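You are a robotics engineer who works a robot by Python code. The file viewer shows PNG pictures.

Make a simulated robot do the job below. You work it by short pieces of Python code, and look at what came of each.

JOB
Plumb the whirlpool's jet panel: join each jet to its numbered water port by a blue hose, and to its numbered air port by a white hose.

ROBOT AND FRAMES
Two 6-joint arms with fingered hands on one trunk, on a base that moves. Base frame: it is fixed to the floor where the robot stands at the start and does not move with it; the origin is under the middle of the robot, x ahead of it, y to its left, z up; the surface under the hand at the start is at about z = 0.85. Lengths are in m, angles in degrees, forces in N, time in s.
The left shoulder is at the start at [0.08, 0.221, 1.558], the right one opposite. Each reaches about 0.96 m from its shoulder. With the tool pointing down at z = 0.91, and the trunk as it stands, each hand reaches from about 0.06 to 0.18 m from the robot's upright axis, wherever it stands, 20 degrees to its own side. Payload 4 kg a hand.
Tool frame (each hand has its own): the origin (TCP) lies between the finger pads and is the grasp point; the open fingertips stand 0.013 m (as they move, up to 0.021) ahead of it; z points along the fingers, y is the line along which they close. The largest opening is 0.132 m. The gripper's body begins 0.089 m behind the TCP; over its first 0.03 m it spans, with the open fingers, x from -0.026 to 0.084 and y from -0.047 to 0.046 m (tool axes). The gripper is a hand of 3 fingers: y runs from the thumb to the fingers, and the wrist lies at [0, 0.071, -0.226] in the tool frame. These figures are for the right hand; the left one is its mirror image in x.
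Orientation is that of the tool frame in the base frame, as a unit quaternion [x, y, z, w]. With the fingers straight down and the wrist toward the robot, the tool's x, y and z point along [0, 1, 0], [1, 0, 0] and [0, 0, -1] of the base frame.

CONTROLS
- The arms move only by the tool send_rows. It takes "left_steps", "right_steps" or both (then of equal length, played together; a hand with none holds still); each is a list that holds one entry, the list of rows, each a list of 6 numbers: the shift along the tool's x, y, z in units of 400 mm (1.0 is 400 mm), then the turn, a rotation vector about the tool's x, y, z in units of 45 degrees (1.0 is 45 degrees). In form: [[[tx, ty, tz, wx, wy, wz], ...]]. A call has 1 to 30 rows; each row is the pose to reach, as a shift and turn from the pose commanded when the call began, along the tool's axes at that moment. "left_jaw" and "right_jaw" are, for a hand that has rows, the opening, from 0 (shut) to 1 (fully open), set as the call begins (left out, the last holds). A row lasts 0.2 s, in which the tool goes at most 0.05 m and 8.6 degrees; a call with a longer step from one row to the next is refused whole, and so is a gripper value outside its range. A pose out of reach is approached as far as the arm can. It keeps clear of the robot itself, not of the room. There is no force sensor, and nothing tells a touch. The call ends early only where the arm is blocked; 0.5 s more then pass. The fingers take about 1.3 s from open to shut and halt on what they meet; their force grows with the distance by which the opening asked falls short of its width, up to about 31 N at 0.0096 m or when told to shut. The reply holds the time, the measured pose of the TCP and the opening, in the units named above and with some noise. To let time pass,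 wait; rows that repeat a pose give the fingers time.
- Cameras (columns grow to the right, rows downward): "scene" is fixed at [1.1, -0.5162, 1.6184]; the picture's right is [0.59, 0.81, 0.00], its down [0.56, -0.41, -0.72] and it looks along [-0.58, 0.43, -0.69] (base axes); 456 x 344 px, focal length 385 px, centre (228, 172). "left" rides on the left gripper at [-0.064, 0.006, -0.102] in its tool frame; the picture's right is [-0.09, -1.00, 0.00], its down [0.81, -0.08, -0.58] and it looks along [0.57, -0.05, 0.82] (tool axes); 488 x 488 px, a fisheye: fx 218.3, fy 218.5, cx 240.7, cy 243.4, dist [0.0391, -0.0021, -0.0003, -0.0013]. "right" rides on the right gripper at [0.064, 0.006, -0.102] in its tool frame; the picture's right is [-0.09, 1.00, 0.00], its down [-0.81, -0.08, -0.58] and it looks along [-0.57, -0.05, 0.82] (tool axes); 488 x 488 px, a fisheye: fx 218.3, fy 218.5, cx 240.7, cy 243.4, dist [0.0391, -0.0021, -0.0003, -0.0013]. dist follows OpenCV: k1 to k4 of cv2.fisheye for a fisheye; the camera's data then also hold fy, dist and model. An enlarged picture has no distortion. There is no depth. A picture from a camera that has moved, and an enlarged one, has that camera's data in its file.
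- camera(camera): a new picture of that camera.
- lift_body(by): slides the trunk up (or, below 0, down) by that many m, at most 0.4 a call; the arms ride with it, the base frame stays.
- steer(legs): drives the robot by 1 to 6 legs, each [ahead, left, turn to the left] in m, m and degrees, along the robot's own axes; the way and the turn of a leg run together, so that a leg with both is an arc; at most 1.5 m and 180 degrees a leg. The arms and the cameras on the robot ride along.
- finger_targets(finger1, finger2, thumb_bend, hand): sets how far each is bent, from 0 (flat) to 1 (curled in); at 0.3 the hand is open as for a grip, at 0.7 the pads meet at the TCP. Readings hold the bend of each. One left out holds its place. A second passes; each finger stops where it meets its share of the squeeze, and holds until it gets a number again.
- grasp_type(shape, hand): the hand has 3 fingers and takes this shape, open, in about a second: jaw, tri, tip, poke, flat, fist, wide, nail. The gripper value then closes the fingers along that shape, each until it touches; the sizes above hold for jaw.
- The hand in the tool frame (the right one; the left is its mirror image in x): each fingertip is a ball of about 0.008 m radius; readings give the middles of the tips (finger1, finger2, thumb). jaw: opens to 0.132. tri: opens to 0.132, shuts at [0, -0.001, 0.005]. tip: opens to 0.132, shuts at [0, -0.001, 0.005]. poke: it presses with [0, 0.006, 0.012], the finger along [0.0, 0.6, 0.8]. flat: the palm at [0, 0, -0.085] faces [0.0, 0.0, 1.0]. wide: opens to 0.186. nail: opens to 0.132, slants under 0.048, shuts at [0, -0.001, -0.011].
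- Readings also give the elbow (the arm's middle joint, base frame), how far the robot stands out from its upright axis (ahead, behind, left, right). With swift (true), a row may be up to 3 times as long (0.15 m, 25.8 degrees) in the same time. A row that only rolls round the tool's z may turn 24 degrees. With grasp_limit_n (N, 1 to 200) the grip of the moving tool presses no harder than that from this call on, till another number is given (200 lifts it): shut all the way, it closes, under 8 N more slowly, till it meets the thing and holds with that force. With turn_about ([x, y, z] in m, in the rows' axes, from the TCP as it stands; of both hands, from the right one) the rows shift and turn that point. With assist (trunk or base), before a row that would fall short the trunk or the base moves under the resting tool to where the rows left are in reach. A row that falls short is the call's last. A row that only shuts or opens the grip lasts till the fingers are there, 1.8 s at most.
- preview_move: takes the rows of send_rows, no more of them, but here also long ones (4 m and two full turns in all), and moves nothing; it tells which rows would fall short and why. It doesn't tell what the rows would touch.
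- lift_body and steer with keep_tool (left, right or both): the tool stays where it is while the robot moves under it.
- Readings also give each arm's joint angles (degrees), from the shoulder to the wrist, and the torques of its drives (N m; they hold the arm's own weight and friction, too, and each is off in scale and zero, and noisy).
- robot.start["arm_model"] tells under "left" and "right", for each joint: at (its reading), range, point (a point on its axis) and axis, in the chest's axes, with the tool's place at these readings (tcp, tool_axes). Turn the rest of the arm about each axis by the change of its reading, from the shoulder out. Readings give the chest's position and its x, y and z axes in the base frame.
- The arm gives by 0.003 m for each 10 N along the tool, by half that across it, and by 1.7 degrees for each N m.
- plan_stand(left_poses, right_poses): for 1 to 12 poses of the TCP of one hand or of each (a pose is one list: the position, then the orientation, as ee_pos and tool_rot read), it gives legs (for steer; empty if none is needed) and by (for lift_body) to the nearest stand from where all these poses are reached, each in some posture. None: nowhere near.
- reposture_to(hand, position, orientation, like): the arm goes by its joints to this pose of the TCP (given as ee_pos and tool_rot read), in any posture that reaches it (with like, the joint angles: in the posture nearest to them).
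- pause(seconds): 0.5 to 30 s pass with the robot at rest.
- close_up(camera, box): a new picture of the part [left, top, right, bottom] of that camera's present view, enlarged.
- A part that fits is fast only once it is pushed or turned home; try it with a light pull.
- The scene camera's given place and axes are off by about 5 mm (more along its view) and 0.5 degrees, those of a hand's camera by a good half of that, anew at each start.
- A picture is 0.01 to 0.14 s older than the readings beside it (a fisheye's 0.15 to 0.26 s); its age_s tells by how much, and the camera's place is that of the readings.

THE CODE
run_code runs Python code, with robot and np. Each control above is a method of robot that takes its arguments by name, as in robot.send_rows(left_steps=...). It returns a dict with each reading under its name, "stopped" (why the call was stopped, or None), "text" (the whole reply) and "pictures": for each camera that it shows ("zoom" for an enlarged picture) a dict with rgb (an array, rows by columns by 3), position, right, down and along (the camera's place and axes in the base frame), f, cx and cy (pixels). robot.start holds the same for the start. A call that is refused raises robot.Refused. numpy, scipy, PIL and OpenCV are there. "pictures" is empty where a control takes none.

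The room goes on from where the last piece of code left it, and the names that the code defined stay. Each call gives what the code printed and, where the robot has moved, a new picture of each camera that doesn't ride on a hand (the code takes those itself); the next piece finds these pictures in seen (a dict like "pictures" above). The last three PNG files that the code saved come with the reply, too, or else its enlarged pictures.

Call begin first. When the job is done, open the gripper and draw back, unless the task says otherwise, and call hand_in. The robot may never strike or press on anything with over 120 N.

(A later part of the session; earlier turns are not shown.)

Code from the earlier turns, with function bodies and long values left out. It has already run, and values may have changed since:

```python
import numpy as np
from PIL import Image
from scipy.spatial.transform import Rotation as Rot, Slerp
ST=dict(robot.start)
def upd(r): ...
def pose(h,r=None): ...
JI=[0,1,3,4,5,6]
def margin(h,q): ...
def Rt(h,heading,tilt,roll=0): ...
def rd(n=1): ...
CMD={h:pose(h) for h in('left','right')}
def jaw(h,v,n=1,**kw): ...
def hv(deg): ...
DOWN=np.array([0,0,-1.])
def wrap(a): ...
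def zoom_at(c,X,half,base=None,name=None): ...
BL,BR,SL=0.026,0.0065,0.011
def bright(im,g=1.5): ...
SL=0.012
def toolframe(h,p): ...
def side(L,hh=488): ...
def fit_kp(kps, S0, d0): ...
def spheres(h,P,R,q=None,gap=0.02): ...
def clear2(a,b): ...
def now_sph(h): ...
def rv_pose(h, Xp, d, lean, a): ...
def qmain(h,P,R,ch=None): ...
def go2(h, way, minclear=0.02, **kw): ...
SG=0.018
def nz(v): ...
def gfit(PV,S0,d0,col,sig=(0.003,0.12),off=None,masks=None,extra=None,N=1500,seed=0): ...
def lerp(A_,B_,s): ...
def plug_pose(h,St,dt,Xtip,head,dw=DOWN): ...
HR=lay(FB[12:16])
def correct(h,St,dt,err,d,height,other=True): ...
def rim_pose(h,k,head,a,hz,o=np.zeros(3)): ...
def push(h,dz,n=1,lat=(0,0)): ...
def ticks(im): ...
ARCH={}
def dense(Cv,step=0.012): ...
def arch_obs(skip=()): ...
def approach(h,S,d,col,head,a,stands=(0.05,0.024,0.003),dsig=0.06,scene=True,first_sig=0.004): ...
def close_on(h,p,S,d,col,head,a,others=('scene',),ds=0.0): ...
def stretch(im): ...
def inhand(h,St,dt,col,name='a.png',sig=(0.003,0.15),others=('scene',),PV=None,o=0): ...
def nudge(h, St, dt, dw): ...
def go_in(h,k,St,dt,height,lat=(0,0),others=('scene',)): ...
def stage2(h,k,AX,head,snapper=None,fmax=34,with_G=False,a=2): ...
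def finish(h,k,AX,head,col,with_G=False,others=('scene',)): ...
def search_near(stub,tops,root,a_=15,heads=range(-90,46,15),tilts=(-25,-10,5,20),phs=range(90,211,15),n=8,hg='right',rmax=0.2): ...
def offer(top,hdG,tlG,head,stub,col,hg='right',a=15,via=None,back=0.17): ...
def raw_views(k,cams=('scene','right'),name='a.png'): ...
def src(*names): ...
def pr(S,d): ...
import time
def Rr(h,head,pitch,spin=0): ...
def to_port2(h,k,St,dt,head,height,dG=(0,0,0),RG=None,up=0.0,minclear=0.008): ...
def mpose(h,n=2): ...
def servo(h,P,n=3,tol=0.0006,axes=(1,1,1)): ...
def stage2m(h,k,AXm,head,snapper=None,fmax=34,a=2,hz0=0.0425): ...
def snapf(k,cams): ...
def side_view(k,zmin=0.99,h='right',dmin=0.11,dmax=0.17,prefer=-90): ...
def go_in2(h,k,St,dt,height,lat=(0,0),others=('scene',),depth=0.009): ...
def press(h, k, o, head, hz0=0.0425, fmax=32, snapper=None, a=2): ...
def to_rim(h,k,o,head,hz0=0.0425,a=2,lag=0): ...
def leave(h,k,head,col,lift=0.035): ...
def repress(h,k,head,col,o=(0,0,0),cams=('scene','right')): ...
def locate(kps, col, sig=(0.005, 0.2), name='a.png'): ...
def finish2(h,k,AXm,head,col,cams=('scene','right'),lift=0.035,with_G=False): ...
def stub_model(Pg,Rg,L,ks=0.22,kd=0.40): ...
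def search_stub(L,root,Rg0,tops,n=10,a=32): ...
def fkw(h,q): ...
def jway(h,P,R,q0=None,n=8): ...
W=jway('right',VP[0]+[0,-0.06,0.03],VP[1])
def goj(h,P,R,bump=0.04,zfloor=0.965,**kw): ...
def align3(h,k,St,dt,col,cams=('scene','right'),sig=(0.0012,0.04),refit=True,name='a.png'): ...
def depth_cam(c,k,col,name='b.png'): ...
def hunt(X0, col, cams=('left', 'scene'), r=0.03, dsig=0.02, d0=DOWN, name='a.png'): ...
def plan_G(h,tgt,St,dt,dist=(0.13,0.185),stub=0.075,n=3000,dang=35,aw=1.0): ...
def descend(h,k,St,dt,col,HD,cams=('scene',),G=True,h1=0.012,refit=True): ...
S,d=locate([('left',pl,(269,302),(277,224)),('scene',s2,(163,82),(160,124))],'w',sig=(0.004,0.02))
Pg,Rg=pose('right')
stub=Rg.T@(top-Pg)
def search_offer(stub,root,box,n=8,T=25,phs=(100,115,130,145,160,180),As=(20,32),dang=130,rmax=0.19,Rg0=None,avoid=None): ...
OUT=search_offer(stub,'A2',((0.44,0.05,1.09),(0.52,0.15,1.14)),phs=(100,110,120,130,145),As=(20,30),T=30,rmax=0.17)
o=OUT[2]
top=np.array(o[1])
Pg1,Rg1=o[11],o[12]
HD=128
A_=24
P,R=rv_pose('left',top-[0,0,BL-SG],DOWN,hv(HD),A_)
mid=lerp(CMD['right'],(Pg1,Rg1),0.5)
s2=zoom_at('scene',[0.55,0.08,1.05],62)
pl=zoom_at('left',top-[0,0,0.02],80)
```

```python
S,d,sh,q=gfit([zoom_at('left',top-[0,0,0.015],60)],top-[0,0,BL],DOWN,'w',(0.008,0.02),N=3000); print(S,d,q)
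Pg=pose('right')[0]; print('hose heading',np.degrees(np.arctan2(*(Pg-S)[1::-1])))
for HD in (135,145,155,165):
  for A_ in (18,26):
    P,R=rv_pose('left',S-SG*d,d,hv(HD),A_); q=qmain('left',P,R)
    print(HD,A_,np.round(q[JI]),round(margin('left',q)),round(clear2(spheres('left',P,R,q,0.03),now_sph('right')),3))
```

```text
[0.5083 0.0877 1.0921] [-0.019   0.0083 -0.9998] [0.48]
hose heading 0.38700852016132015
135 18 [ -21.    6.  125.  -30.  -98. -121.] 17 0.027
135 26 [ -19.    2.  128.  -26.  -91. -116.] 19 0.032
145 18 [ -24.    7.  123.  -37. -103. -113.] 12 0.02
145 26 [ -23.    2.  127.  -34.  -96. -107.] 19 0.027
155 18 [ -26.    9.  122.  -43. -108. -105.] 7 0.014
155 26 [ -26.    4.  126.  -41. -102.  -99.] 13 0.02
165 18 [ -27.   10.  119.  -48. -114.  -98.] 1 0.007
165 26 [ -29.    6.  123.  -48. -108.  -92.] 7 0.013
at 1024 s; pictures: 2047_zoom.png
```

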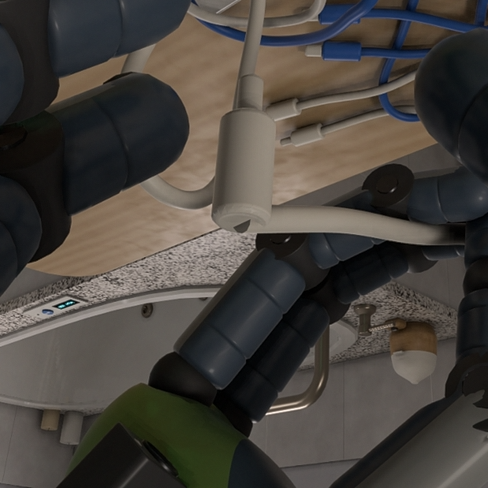

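```python
HD=148; A_=24
S,d,p=approach('left',S,d,'w',HD,A_,stands=(0.05,0.028,0.012,0.003),dsig=0.02,scene=False,first_sig=0.006)
```

```text
0.05 [0.5086 0.0888 1.0905] [-0.02  0.01 -1.  ] moved [ 0.3  1.  -1.6] [0.59]
0.028 [0.5094 0.0881 1.0926] [-0.02  0.01 -1.  ] moved [ 0.8 -0.7  2.1] [0.64 0.59]
0.012 [0.508  0.0878 1.0906] [-0.02  0.01 -1.  ] moved [-1.3 -0.3 -2. ] [0.56 0.62]
0.003 [0.509  0.0866 1.0914] [-0.02  0.02 -1.  ] moved [ 0.9 -1.2  0.8] [0.55 0.54]
in tool (array([0.0036, 0.0022, 0.0068]), array([-0.4137, -0.0105,  0.9103]))
at 1031 s; pictures: scene, a.png
```

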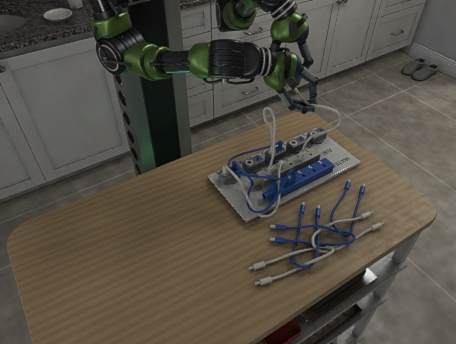

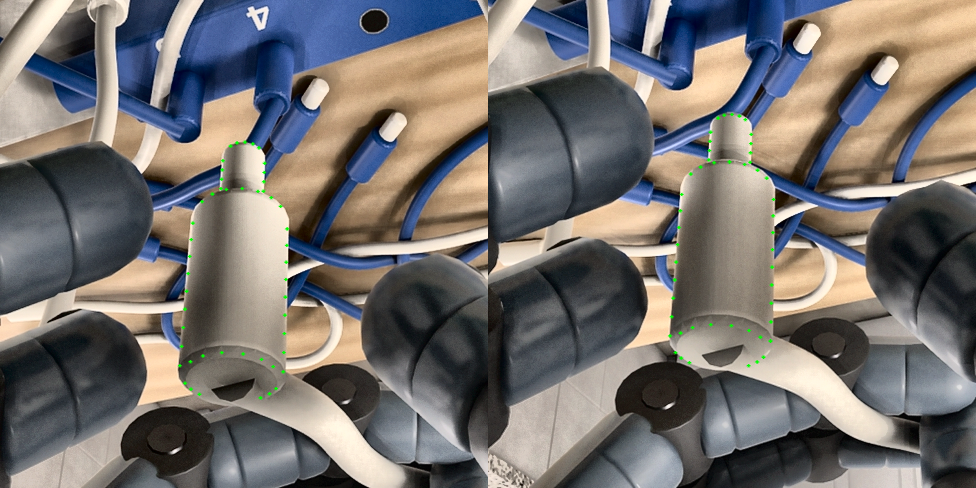

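```python
St,dt,PV=close_on('left',p,S,d,'w',HD,A_,others=(),ds=-0.001)
jaw('right',0.2,n=4)
P,R=CMD['right']; aw=nz((P-pose('left')[0])*[1,1,0])
go2('right',[(P+0.012*R[:,0]-0.02*R[:,2],R),(P+0.03*R[:,0]-0.06*R[:,2],R),(P+0.03*R[:,0]-0.09*R[:,2]+[0.01,-0.05,0.03],R)],step=0.012,minclear=0.0)
St,dt,PV=inhand('left',St,dt,'w',name='b.png',sig=(0.003,0.15),others=())
s2=zoom_at('scene',[0.55,0.06,1.02],62); Image.fromarray(ticks(bright(s2['rgb'],1.5))).save('c.png')
```

```text
[[-0.0118, 0.0105, 0.0056], [0.0119, 0.0043, 0.0058], [-0.0005, -0.0132, 0.0033]] 0.0032
in hand: shoulder [-6.6 -3.6 20.4] dir [-0.301 -0.237  0.924] tip [-10.2  -6.4  31.5] a 18 s 17.0 q [0.61] sh []
right at [ 0.5911 -0.019   1.1956] err mm [-2.2 -0.4  0. ] ang 0.4 gap 0.0272 q [ -4.  12. 116.  64. -75. 120.]
in hand: shoulder [-6.7 -3.2 20.3] dir [-0.293 -0.213  0.932] tip [-10.3  -5.8  31.5] a 17 s 16.7 q [0.6] sh []
at 1041 s; pictures: scene, a.png, b.png, c.png
```

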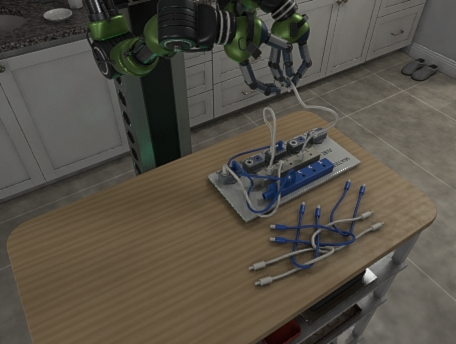

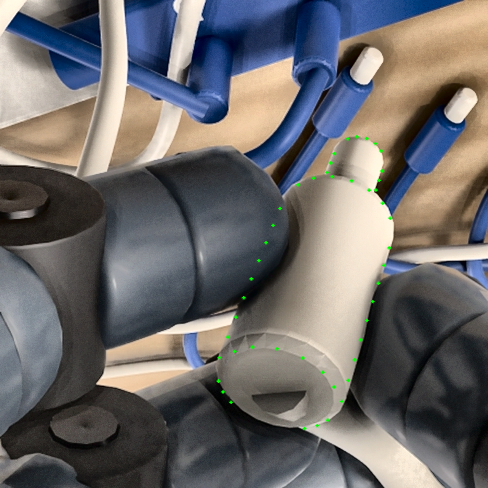

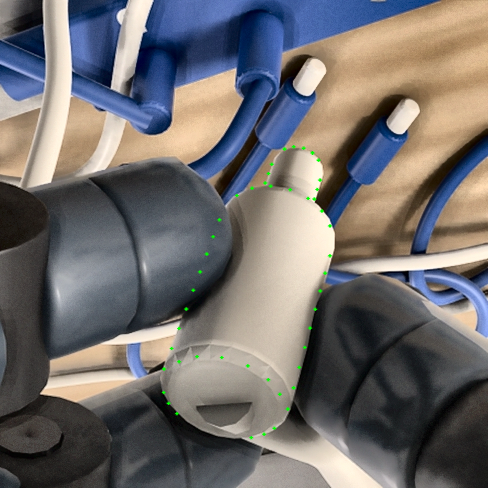

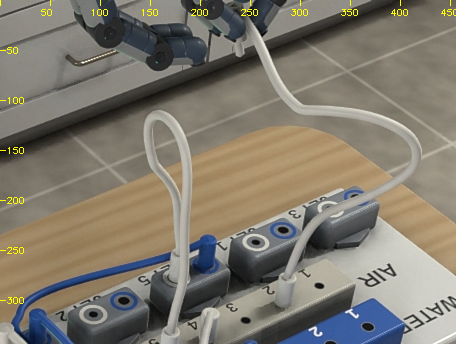

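```python
k='J2a'
P,R=CMD['right']; go2('right',[(P+[0,-0.12,0.0],R),(np.array([0.56,-0.30,1.14]),Rt('right',-30,-15))],step=0.035,jaw=0.8)
ao=arch_obs()
for HD in (150,165,180,195):
    P,R=plug_pose('left',St,dt,HR[k],HD); q=qmain('left',P,R); P2,R2=rim_pose('left',k,HD,2,0.03); q2=qmain('left',P2,R2)
    print(HD,np.round(q[JI]),round(margin('left',q)),round(margin('left',q2)),[round(clear2(spheres('left',a_,b_,c_,0.005),(dense(ARCH['A5']),np.full(len(dense(ARCH['A5'])),0.003))),3) for a_,b_,c_ in((P,R,q),(P2,R2,q2))])
def tilted(h,St,dt,X,head,extra): 
    t=np.radians(extra); return plug_pose(h,St,dt,X,head,DOWN*np.cos(t)-hv(head)*np.sin(t))
W=[tilted('left',St,dt,[0.58,0.06,1.10],140,15),tilted('left',St,dt,[0.61,-0.01,1.10],140,15),tilted('left',St,dt,[0.57,-0.06,1.09],155,20),tilted('left',St,dt,[0.50,-0.06,1.05],175,22),tilted('left',St,dt,[0.49,-0.04,0.98],180,10),tilted('left',St,dt,HR[k]+[0,0,0.04],180,0)]
for w in W:
    q=qmain('left',*w); print(np.round(w[0],3),np.round(q[JI]),round(margin('left',q)),round(clear2(spheres('left',*w,q,0.005),ao),3))
```

```text
check right rows 11 bad 10 margin 0 maxstep 5 q [  19.   30.   94.   49. -115.  134.]
Traceback (most recent call last):
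  File "code205", line 3, in <module>
    P,R=CMD['right']; go2('right',[(P+[0,-0.12,0.0],R),(np.array([0.56,-0.30,1.14]),Rt('right',-30,-15))],step=0.035,jaw=0.8)
                      ~~~^^^^^^^^^^^^^^^^^^^^^^^^^^^^^^^^^^^^^^^^^^^^^^^^^^^^^^^^^^^^^^^^^^^^^^^^^^^^^^^^^^^^^^^^^^^^^^^^^^^^
  File "code59", line 9, in go2
    return go(h,way,**kw)
  File "code15", line 8, in go
    check(h,rows); raise RuntimeError('path not feasible')
                   ^^^^^^^^^^^^^^^^^^^^^^^^^^^^^^^^^^^^^^^
RuntimeError: path not feasible
at 1041 s; pictures: none, as the robot has not moved
```

```python
P,R=CMD['right']; go2('right',[(P+[0,-0.12,0.0],R),(np.array([0.56,-0.30,1.14]),Rt('right',-40,5))],step=0.035,jaw=0.8)
ao=arch_obs()
for HD in (150,165,180,195):
    P,R=plug_pose('left',St,dt,HR[k],HD); q=qmain('left',P,R); P2,R2=rim_pose('left',k,HD,2,0.03); q2=qmain('left',P2,R2)
    print(HD,np.round(q[JI]),round(margin('left',q)),round(margin('left',q2)),[round(clear2(spheres('left',a_,b_,c_,0.005),(dense(ARCH['A5']),np.full(len(dense(ARCH['A5'])),0.003))),3) for a_,b_,c_ in((P,R,q),(P2,R2,q2))])
def tilted(h,St,dt,X,head,extra): 
    t=np.radians(extra); return plug_pose(h,St,dt,X,head,DOWN*np.cos(t)-hv(head)*np.sin(t))
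W=[tilted('left',St,dt,[0.58,0.06,1.10],140,15),tilted('left',St,dt,[0.61,-0.01,1.10],140,15),tilted('left',St,dt,[0.57,-0.06,1.09],155,20),tilted('left',St,dt,[0.50,-0.06,1.05],175,22),tilted('left',St,dt,[0.49,-0.04,0.98],180,10),tilted('left',St,dt,HR[k]+[0,0,0.04],180,0)]
for w in W:
    q=qmain('left',*w); print(np.round(w[0],3),np.round(q[JI]),round(margin('left',q)),round(clear2(spheres('left',*w,q,0.005),ao),3))
```

```text
right at [ 0.5599 -0.3013  1.1399] err mm [-0.1 -1.3 -0.1] ang 0.3 gap 0.1068 q [  16.   19.  114.   36. -107.  131.]
150 [-31.   6.  94. -28. -84. -86.] 31 17 [np.float64(-0.019), np.float64(-0.02)]
165 [-34.   7.  93. -31. -92. -71.] 23 8 [np.float64(-0.009), np.float64(-0.019)]
180 [ -36.    9.   90.  -32. -101.  -56.] 14 1 [np.float64(0.002), np.float64(-0.017)]
195 [ -37.   11.   87.  -31. -109.  -41.] 6 -6 [np.float64(0.012), np.float64(-0.013)]
[0.575 0.066 1.133] [ -13.   12.  118.  -11.  -90. -113.] 25 0.061
[ 0.605 -0.004  1.133] [ -21.   18.  109.  -16.  -89. -107.] 26 0.053
[ 0.561 -0.054  1.122] [-34.  12. 113. -32. -92. -83.] 23 0.053
[ 0.488 -0.058  1.081] [ -47.    5.  115.  -47. -104.  -56.] 11 0.042
[ 0.485 -0.039  1.013] [ -43.    6.  106.  -40. -108.  -54.] 7 0.027
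[ 0.504 -0.015  0.967] [ -36.    9.   96.  -33. -106.  -60.] 9 0.004
at 1044 s; pictures: scene
```

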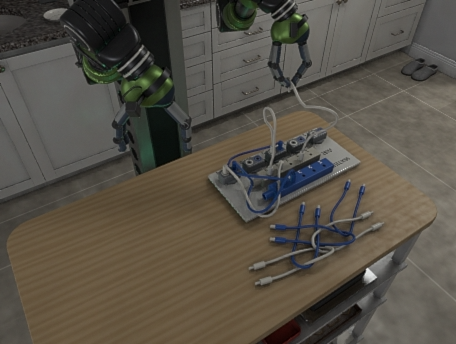

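```python
HD=174
W=W[:3]+[tilted('left',St,dt,[0.50,-0.06,1.05],170,22),tilted('left',St,dt,[0.49,-0.04,0.98],HD,10),tilted('left',St,dt,HR[k]+[0,0,0.04],HD,0)]
go2('left',W,step=0.015,astep=4)
VP=side_view(k,zmin=1.0,dmin=0.14,dmax=0.20,prefer=-85)
goj('right',VP[0]+[0,-0.05,0.02],VP[1],bump=0.03,jaw=1.0); go2('right',VP)
St,dt,PV=inhand('left',St,dt,'w',name='a.png',others=('scene','right'),sig=(0.002,0.1))
Image.fromarray(side([ticks(bright(zoom_at(c,HR[k]+[0.02,0.02,0.03],80 if c!='scene' else 55)['rgb'],1.3)) for c in ('left','scene','right')])).save('b.png')
```

```text
left at [ 0.504  -0.015   0.9682] err mm [-0.2  0.1  1.1] ang 0.4 gap 0.0032 q [ -35.    8.   98.  -33. -103.  -65.]
(np.float64(0.3335693364177856), array([ 0.4557, -0.148 ,  1.    ]), -60, -50, -88, 26, 32)
right at [ 0.4568 -0.2008  1.0192] err mm [ 1.1 -2.8 -0.8] ang 0.6 gap 0.132 q [  22.    8.   94.   61. -100.  159.]
right at [ 0.4555 -0.1498  1.0008] err mm [-0.2 -1.8  0.8] ang 0.5 gap 0.132 q [ 16.   5.  94.  60. -93. 160.]
in hand: shoulder [-5.6 -2.7 19. ] dir [-0.274 -0.226  0.935] tip [-8.9 -5.4 30.2] a 16 s 15.3 q [0.57 0.31 0.31] sh [array([-2. , -1.7,  0.7]), array([-1.4, -0.6,  0.7])]
at 1056 s; pictures: scene, a.png, b.png
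```

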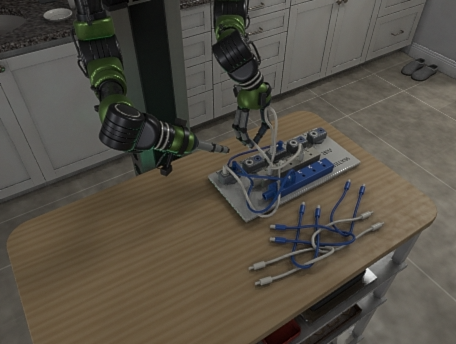

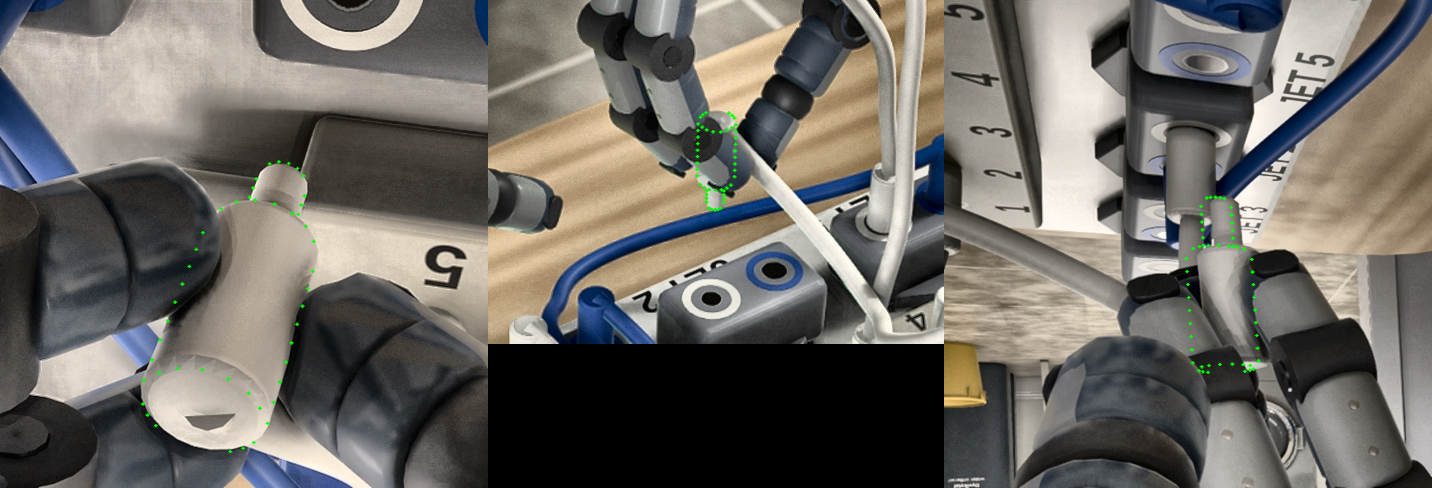

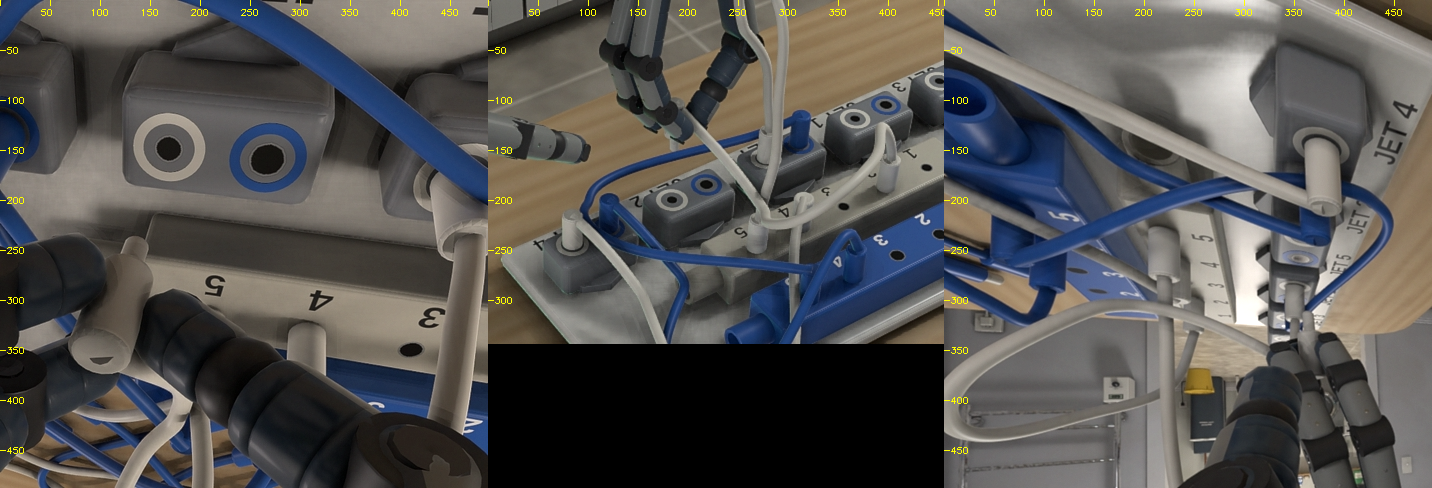

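```python
go2('right',(CMD['right'][0]+[0.0,-0.04,0.02],CMD['right'][1]),quiet=True)
err,d=descend('left',k,St,dt,'w',HD,cams=('scene',),G=False)
```

```text
[('left', [2.0, 1.2, 1.4], 2, True), ('scene', [0.3, -0.0, -0.0], 1, True)]
tip-hole: kinematic [ 0.1  0.1 12.2] fitted [ 2.6 -0.4  9.2] tilt [4.6 1.7] [0.24 0.32]
[('left', [1.5, 1.3, 0.9], 2, True), ('scene', [0.0, 0.0, 0.0], 0, False)]
tip-hole: kinematic [-2.4 -0.1  6.3] fitted [-2.2  1.   3.1] tilt [ 0.5 -3. ] [0.33 0.25]
at 1060 s; pictures: scene, c.png, a.png, b.png
```

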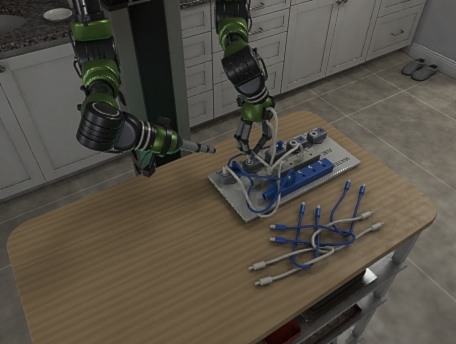

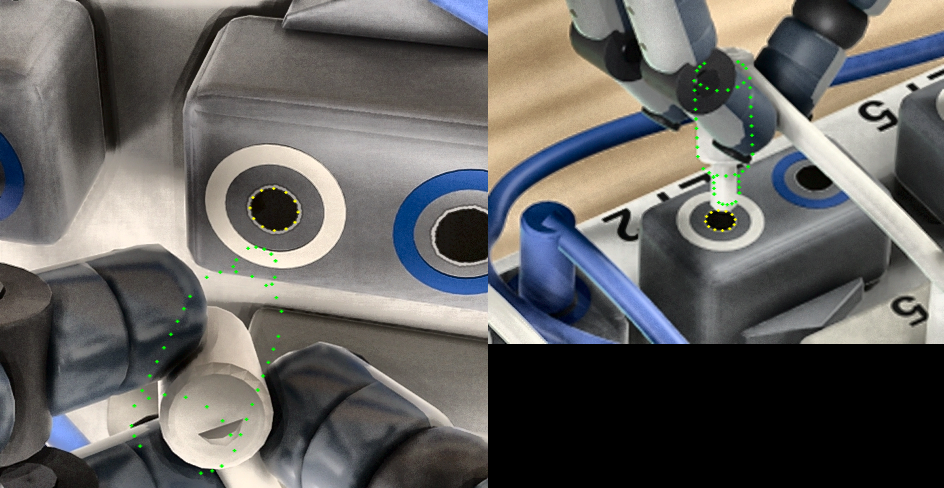

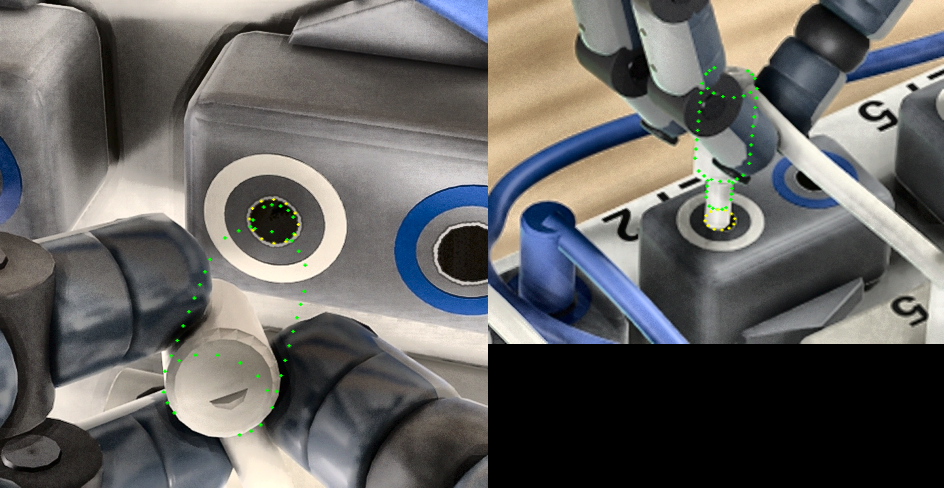

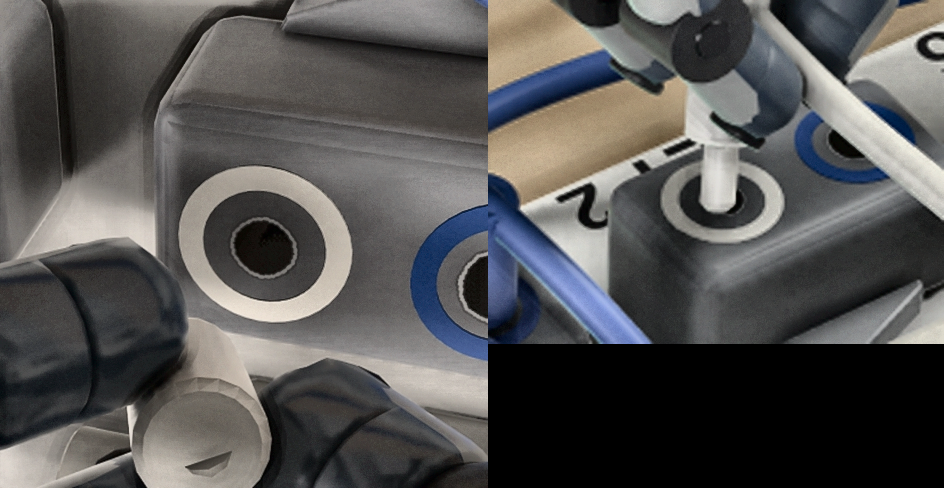

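```python
push('left',-0.008,2)
go2('right',(CMD['right'][0]+[0.0,0.04,0.0],CMD['right'][1]),quiet=True); rd()
P,R=pose('left'); X=P+R@[0,0,0.012]
V=[zoom_at('left',X,41),zoom_at('scene',X,14),zoom_at('right',X,41)]
Image.fromarray(side([ticks(stretch(bright(v['rgb'],1.3))) for v in V])).save('b.png'); print(ST['left_fingertips'],ST['left_finger_gap'])
```

```text
[[-0.0118, 0.0105, 0.0056], [0.0115, 0.004, 0.0062], [-0.0005, -0.0132, 0.0033]] 0.003
at 1062 s; pictures: scene, b.png
```

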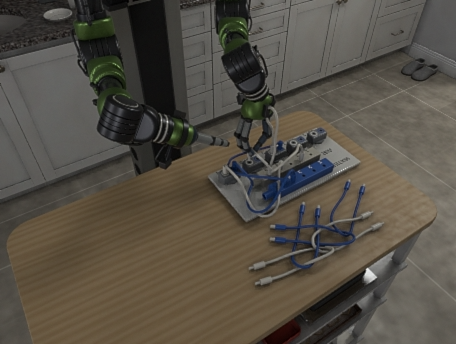

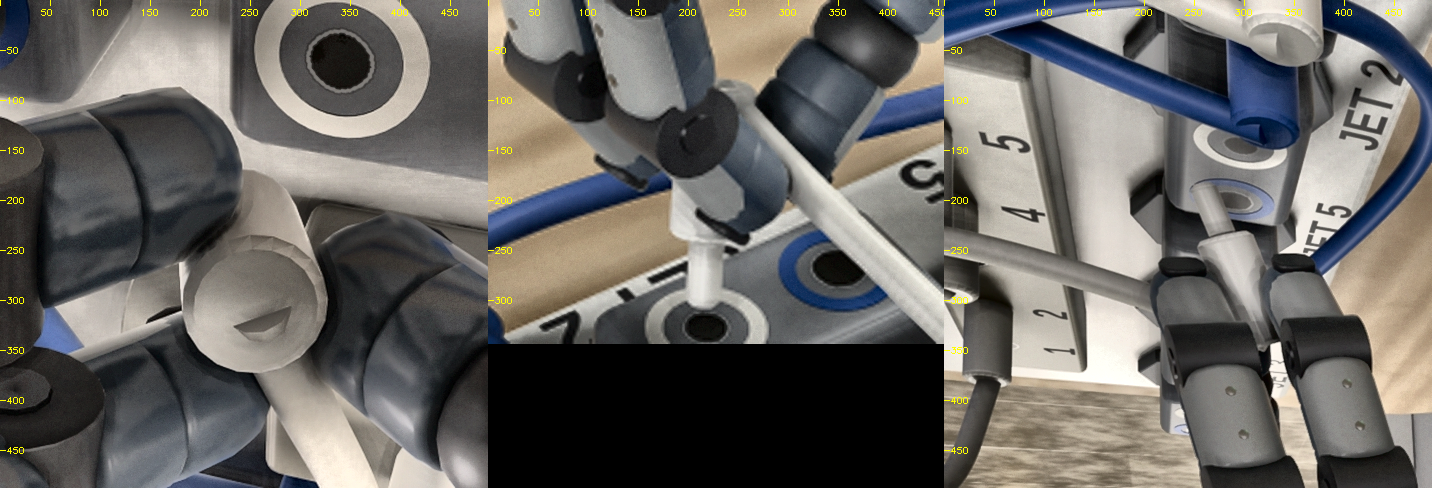

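```python
S,d,r_=fit_kp([(V[0],-BL,(257,312)),(V[1],SL,(216,298)),(V[2],SL,(259,189)),(V[2],0,(278,238))],X+[0.003,0,-0.006],nz(np.array([0.4,-0.2,-0.9]))); print(S,d,np.round(r_))
Pc,Rc=toolframe('left',V[0]); St,dt,PV=inhand('left',Rc.T@(S-Pc),Rc.T@d,'w',sig=(0.0015,0.08),PV=V)
print(Rc@dt)
for HD_ in (130,150,174):
    P,R=plug_pose('left',St,dt,HR[k],HD_); q=qmain('left',P,R); print(HD_,None if q is None else (np.round(q[JI]),margin('left',q)),R[:,2])
```

```text
[ 0.5075 -0.0193  0.9214] [ 0.282  -0.3273 -0.9018] [-0. -0. -0. -6. -1. -5. -3. -1.  0.  0.]
in hand: shoulder [ 0.2  1.6 20.3] dir [0.193 0.049 0.98 ] tip [ 2.5  2.2 32.1] a 11 s 15.9 q [0.51 0.37 0.42] sh [array([ 0.5, -1.6, -1.4]), array([-2. , -1. , -0.3])]
[ 0.3497 -0.3466 -0.8704]
130 (array([ -40.,   20.,   72.,  -44.,  -93., -107.]), np.float64(22.034328739080436)) [-0.0853  0.1799 -0.98  ]
150 (array([ -38.,   26.,   64.,  -42., -104.,  -92.]), np.float64(11.440545675769826)) [-0.1417  0.1398 -0.98  ]
174 (array([ -35.,   31.,   56.,  -35., -114.,  -72.]), np.float64(0.6863321823306165)) [-0.1863  0.0701 -0.98  ]
at 1062 s; pictures: a.png
```

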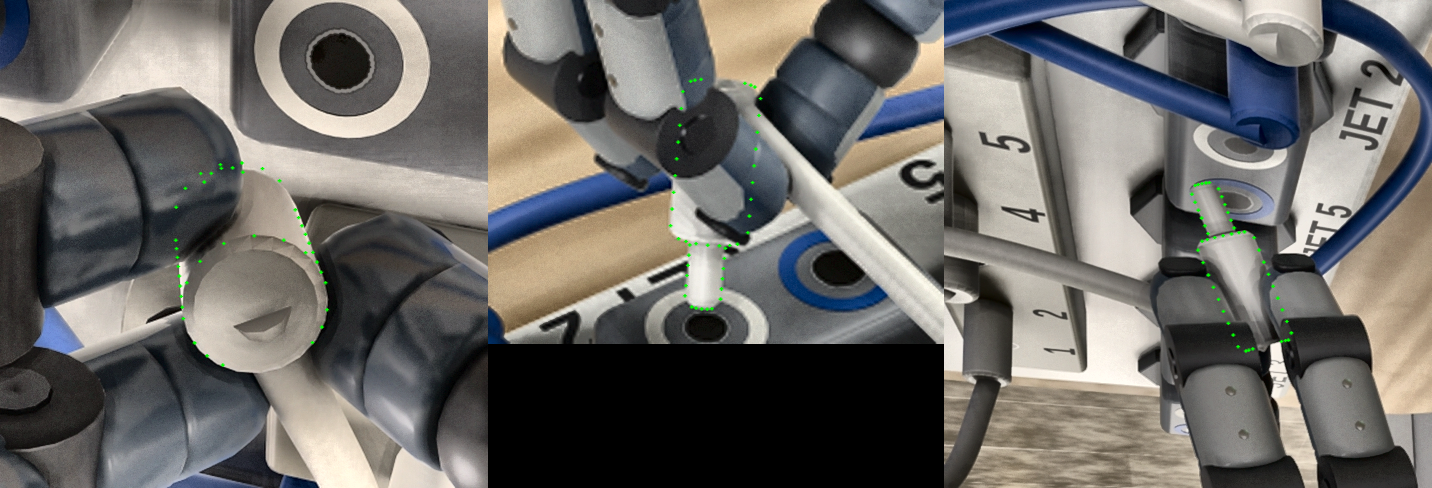

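```python
s2=zoom_at('scene',[0.58,0.02,0.94],45); pr_=zoom_at('right',[0.58,0.0,0.94],70)
Image.fromarray(side([ticks(bright(s2['rgb'],1.5)),ticks(bright(pr_['rgb'],1.3))])).save('b.png')
```

```text
at 1062 s; pictures: b.png
```

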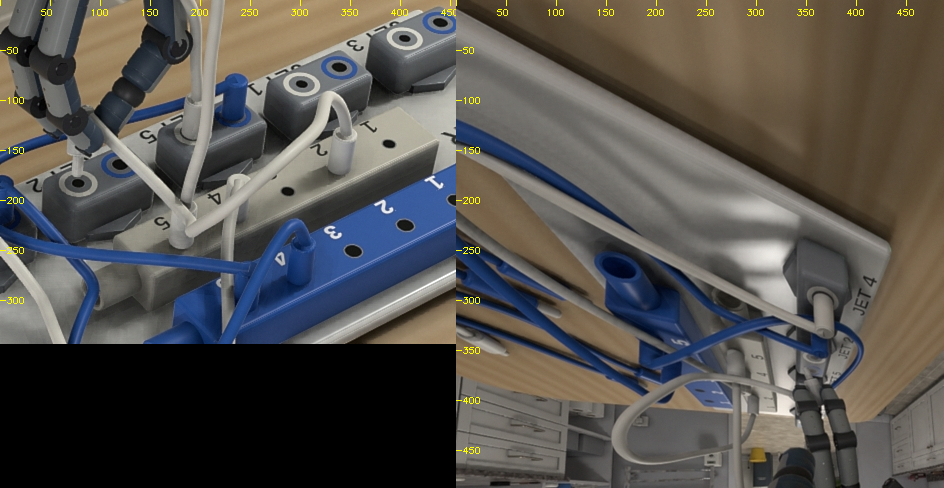

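```python
HD=148
go2('left',plug_pose('left',St,dt,HR[k]+[0.001,0.001,0.018],HD),step=0.008,astep=3); upd(robot.pause(seconds=1))
St,dt,PV=inhand('left',St,dt,'w',sig=(0.002,0.15),others=('scene','right')); print(pose('left')[1]@dt)
s2=zoom_at('scene',[0.55,0.02,0.98],55); Image.fromarray(ticks(bright(s2['rgb'],1.5))).save('b.png')
```

```text
left at [ 0.5079 -0.0182  0.9433] err mm [-0.2 -1.2 -0.3] ang 0.4 gap 0.0033 q [ -38.   24.   70.  -43. -105.  -96.]
in hand: shoulder [-0.3  0.7 20.7] dir [ 0.132 -0.049  0.99 ] tip [ 1.3  0.1 32.6] a 8 s 16.2 q [0.51 0.36 0.34] sh [array([-0.7, -1.1, -0.1]), array([-2.5, -1.1,  2.2])]
[ 0.0036  0.1097 -0.994 ]
at 1067 s; pictures: scene, a.png, b.png
```

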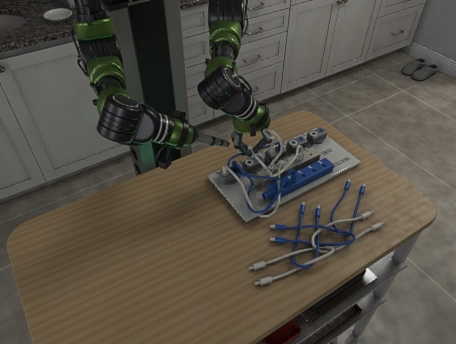

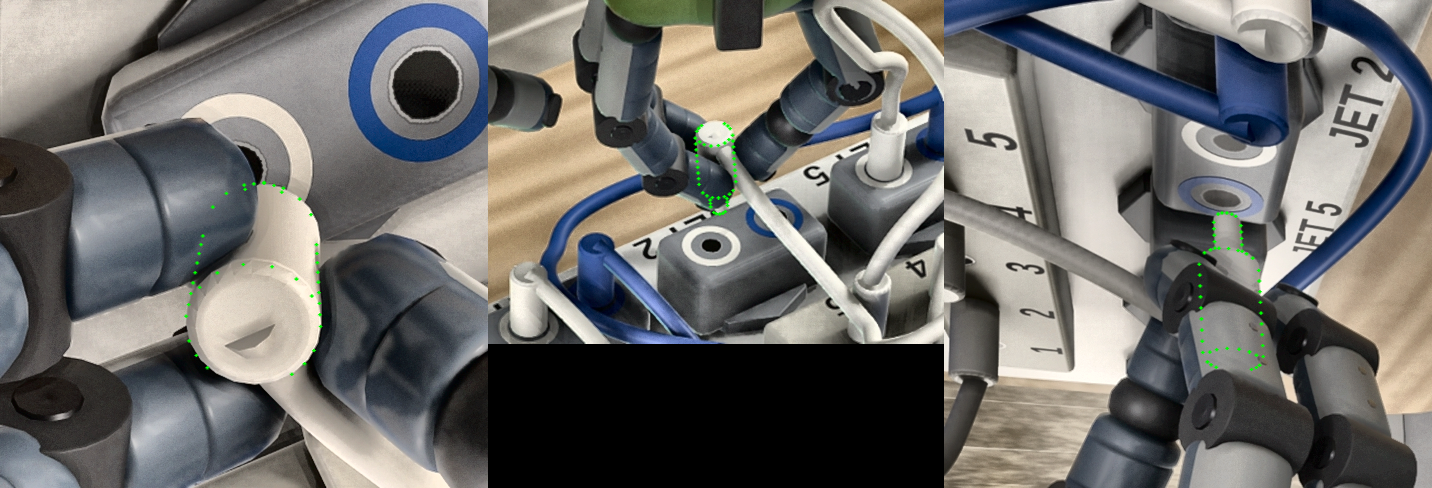

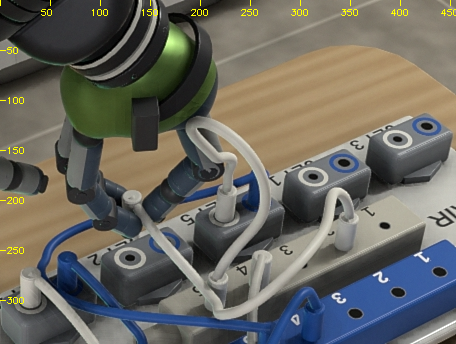

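```python
def side_view(k,zmin=0.99,h='right',dmin=0.11,dmax=0.17,prefer=-90,wp=0.0005,amax=45):
    o='left' if h=='right' else 'right'; so=now_sph(o); out=[]; X=HR[k]+[0,0,0.008]; ao=arch_obs()
    for az in range(-170,-20,10):
      for dist in np.arange(dmin,dmax+1e-6,0.03):
        for hd in range(-90,30,10):
          for tl in (-5,-20,-35,-50):
            P=np.r_[(HR[k]+dist*hv(az))[:2],zmin]; R=Rt(h,hd,tl)
            C=P+R@[0.064,0.006,-0.102]; v=R.T@nz(X-C); 
            al=np.array([-0.57,-0.05,0.82]); ang=np.degrees(np.arccos(v@al))
            if ang>amax: continue
            sg=spheres(h,P,R,None,0.13); t=np.clip((sg[0][:27]-C)@nz(X-C),0,None); dd=np.linalg.norm(sg[0][:27]-C-t[:,None]*nz(X-C),axis=1)-sg[1][:27]
            vis=(dd/np.maximum(t,0.01)).min()
            if vis<0.12 or (sg[0][:,2]-sg[1]).min()<zmin-0.035: continue
            if clear2(sg,so)<0.035 or clear2(sg,ao)<0.015: continue
            q=qmain(h,P,R)
            if q is None or margin(h,q)<6 or q[6]*ST[h+'_joint angles'][6]<0 or clear2(spheres(h,P,R,q,0.13),so)<0.035: continue
            caz=np.degrees(np.arctan2(*(C-X)[1::-1])); el=np.degrees(np.arcsin((C-X)[2]/np.linalg.norm(C-X)))
            out.append((np.linalg.norm(C-X)+0.002*el+wp*abs(wrap(caz-prefer))+0.0005*ang,P,hd,tl,round(caz),round(el),round(ang)))
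    out.sort(key=lambda o:o[0]); print(out[0]); return out[0][1],Rt(h,out[0][2],out[0][3])
HD=142
go2('left',plug_pose('left',St,dt,HR[k]+[0.001,0.001,0.012],HD),step=0.008,astep=3)
VP=side_view(k,zmin=0.975,dmin=0.14,dmax=0.23,prefer=-122,wp=0.004,amax=62)
go2('right',VP,step=0.02)
St,dt,PV=inhand('left',St,dt,'w',sig=(0.002,0.12),others=('scene','right')); print(pose('left')[1]@dt)
```

```text
left at [ 0.5078 -0.017   0.939 ] err mm [-0.3 -1.1  1. ] ang 0.2 gap 0.0026 q [ -36.   20.   76.  -38. -100. -100.]
(np.float64(0.297270122093494), array([ 0.3439, -0.0746,  0.975 ]), -60, -50, -123, 25, 60)
Traceback (most recent call last):
  File "code213", line 24, in <module>
    go2('right',VP,step=0.02)
    ~~~^^^^^^^^^^^^^^^^^^^^^^
  File "code59", line 8, in go2
    if m<minclear: raise RuntimeError('clearance %.3f'%m)
                   ^^^^^^^^^^^^^^^^^^^^^^^^^^^^^^^^^^^^^^
RuntimeError: clearance 0.008
at 1068 s; pictures: scene
```

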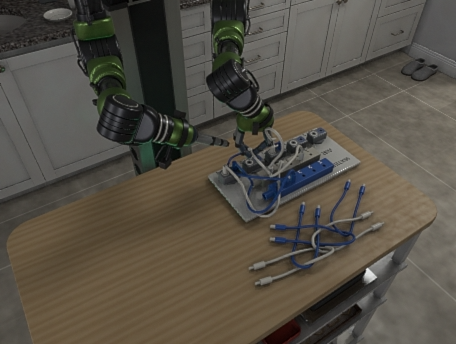

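```python
P,R=CMD['right']; go2('right',(P+[0,-0.04,0],R),step=0.02,minclear=0.005)
go2('right',[(VP[0]+[0,-0.05,0.02],VP[1]),VP],step=0.025)
St,dt,PV=inhand('left',St,dt,'w',sig=(0.002,0.12),others=('scene','right')); print(pose('left')[1]@dt)
```

```text
right at [ 0.454  -0.189   1.0193] err mm [-1.7 -1.  -0.7] ang 0.4 gap 0.132 q [ 21.   7.  95.  61. -99. 160.]
right at [ 0.3421 -0.0785  0.9755] err mm [-1.8 -3.9  0.5] ang 0.6 gap 0.132 q [  8. -14. 109.  59. -85. 161.]
in hand: shoulder [-1.5 -1.1 20.4] dir [ 0.078 -0.171  0.982] tip [-0.5 -3.1 32.2] a 5 s 16.0 q [0.5  0.42 0.5 ] sh [array([-1.2, -1.9, -0.2]), array([-3.4, -1.6,  1.6])]
[ 0.0356  0.1255 -0.9915]
at 1072 s; pictures: scene, a.png
```

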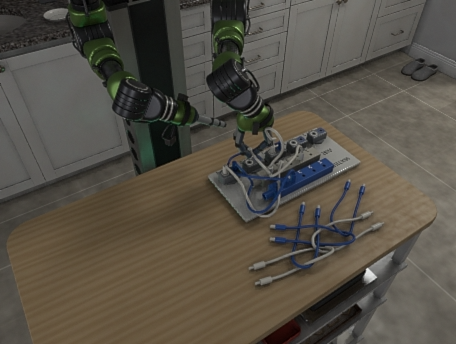

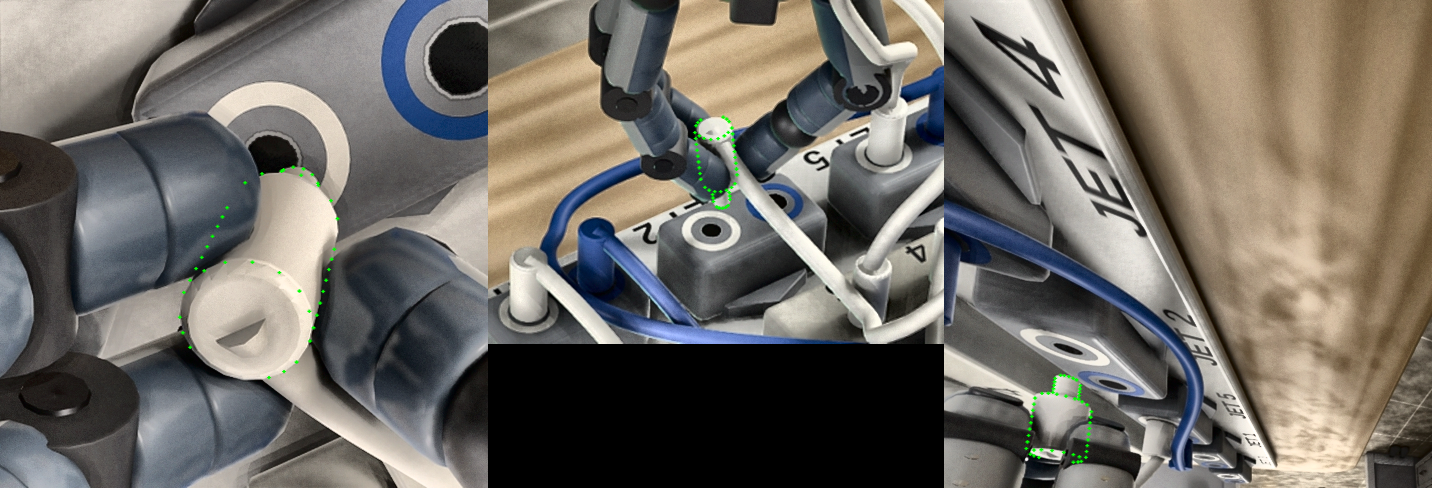

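```python
err,d,PV=align3('left',k,St,dt,'w',cams=('scene','right'),name='c.png')
correct('left',St,dt,err,nz(0.7*d+0.3*DOWN),0.004,other=False)
St,dt,PV=inhand('left',St,dt,'w',sig=(0.0015,0.08),others=('scene','right'),name=None)
err,d,PV=align3('left',k,St,dt,'w',cams=('scene','right'))
Image.fromarray(side([stretch(bright(zoom_at(c,HR[k]+[0,0,0.006],41 if c!='scene' else 12)['rgb'],1.3)) for c in ('left','scene','right')])).save('b.png')
```

```text
[('left', [1.6, 1.5, 0.3], 1, False), ('scene', [0.2, -0.0, 0.0], 1, True), ('right', [-1.0, 1.5, 1.4], 2, True)]
tip-hole: kinematic [ 1.4  3.3 12.7] fitted [ 1.4  3.3 12.3] tilt [2.2 7.4] [0.47 0.43 0.49]
in hand: shoulder [-2.  -1.6 21.6] dir [ 0.032 -0.191  0.981] tip [-1.6 -3.8 33.4] a 2 s 17.2 q [0.45 0.32 0.38] sh [array([-0.4, -1.6, -0.6]), array([-2.1, -1. ,  0.9])]
[('left', [1.4, 0.9, 0.2], 1, False), ('scene', [0.2, -0.1, -0.0], 1, True), ('right', [-0.9, 1.5, 1.2], 2, False)]
tip-hole: kinematic [-1.9  1.6  4.8] fitted [-2.  -1.3  3.5] tilt [-1.5 -0.2] [0.45 0.37 0.42]
at 1074 s; pictures: scene, c.png, a.png, b.png
```

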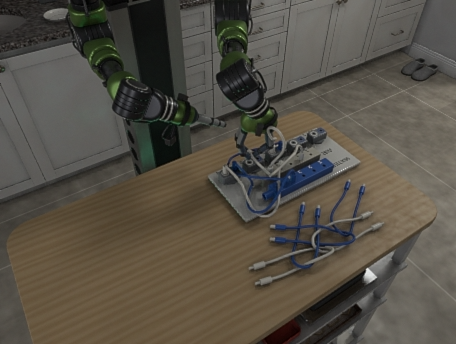

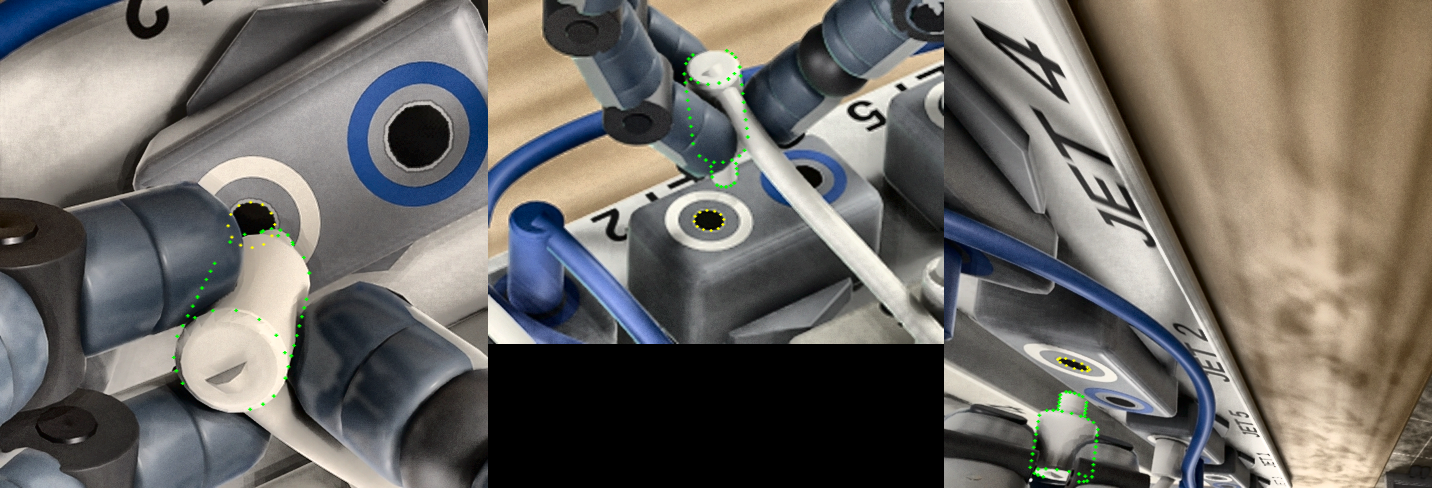

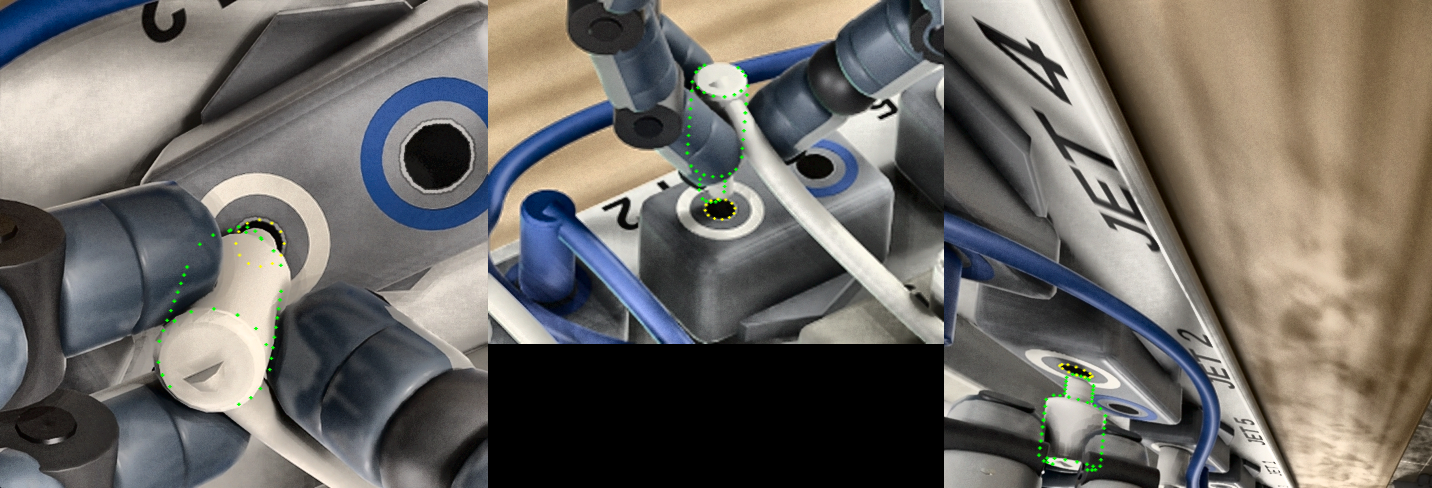

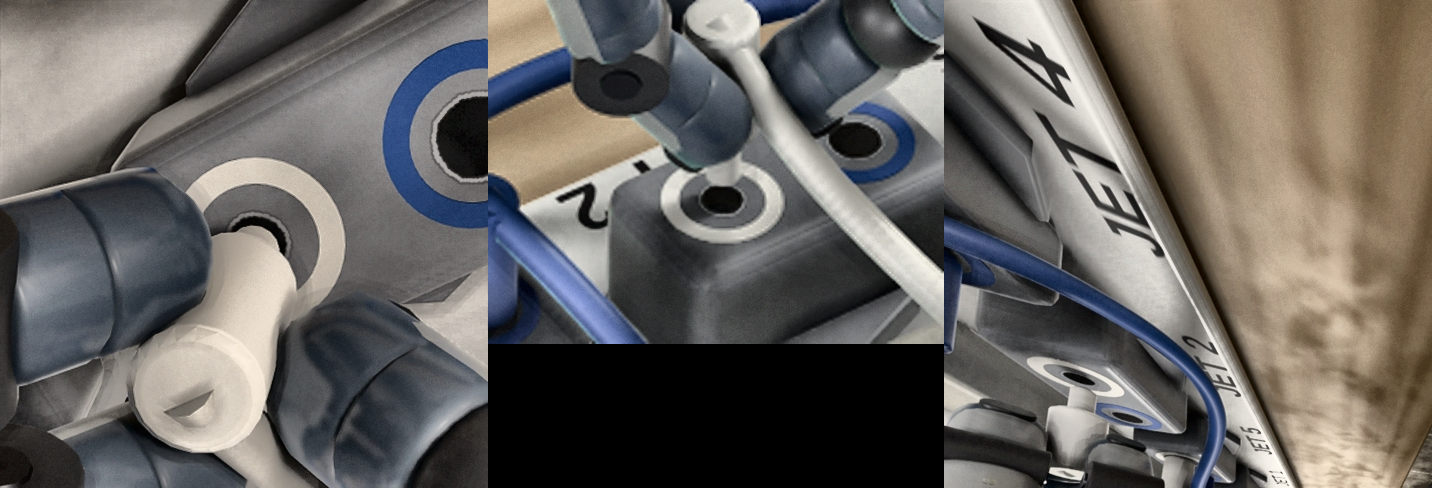

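```python
AXm=go_in2('left',k,St,dt,0.0045,lat=(0.0011,-0.0008),others=('scene','right'))
```

```text
stage1 (cmd, meas, F) [(1.5, 1.6, 1.3), (4.0, 3.4, 3.5), (6.5, 4.6, 4.7), (9.0, 6.2, 6.4)]
axis (measured) [-0.1 -0.4  0.7]
at 1079 s; pictures: scene, b.png
```

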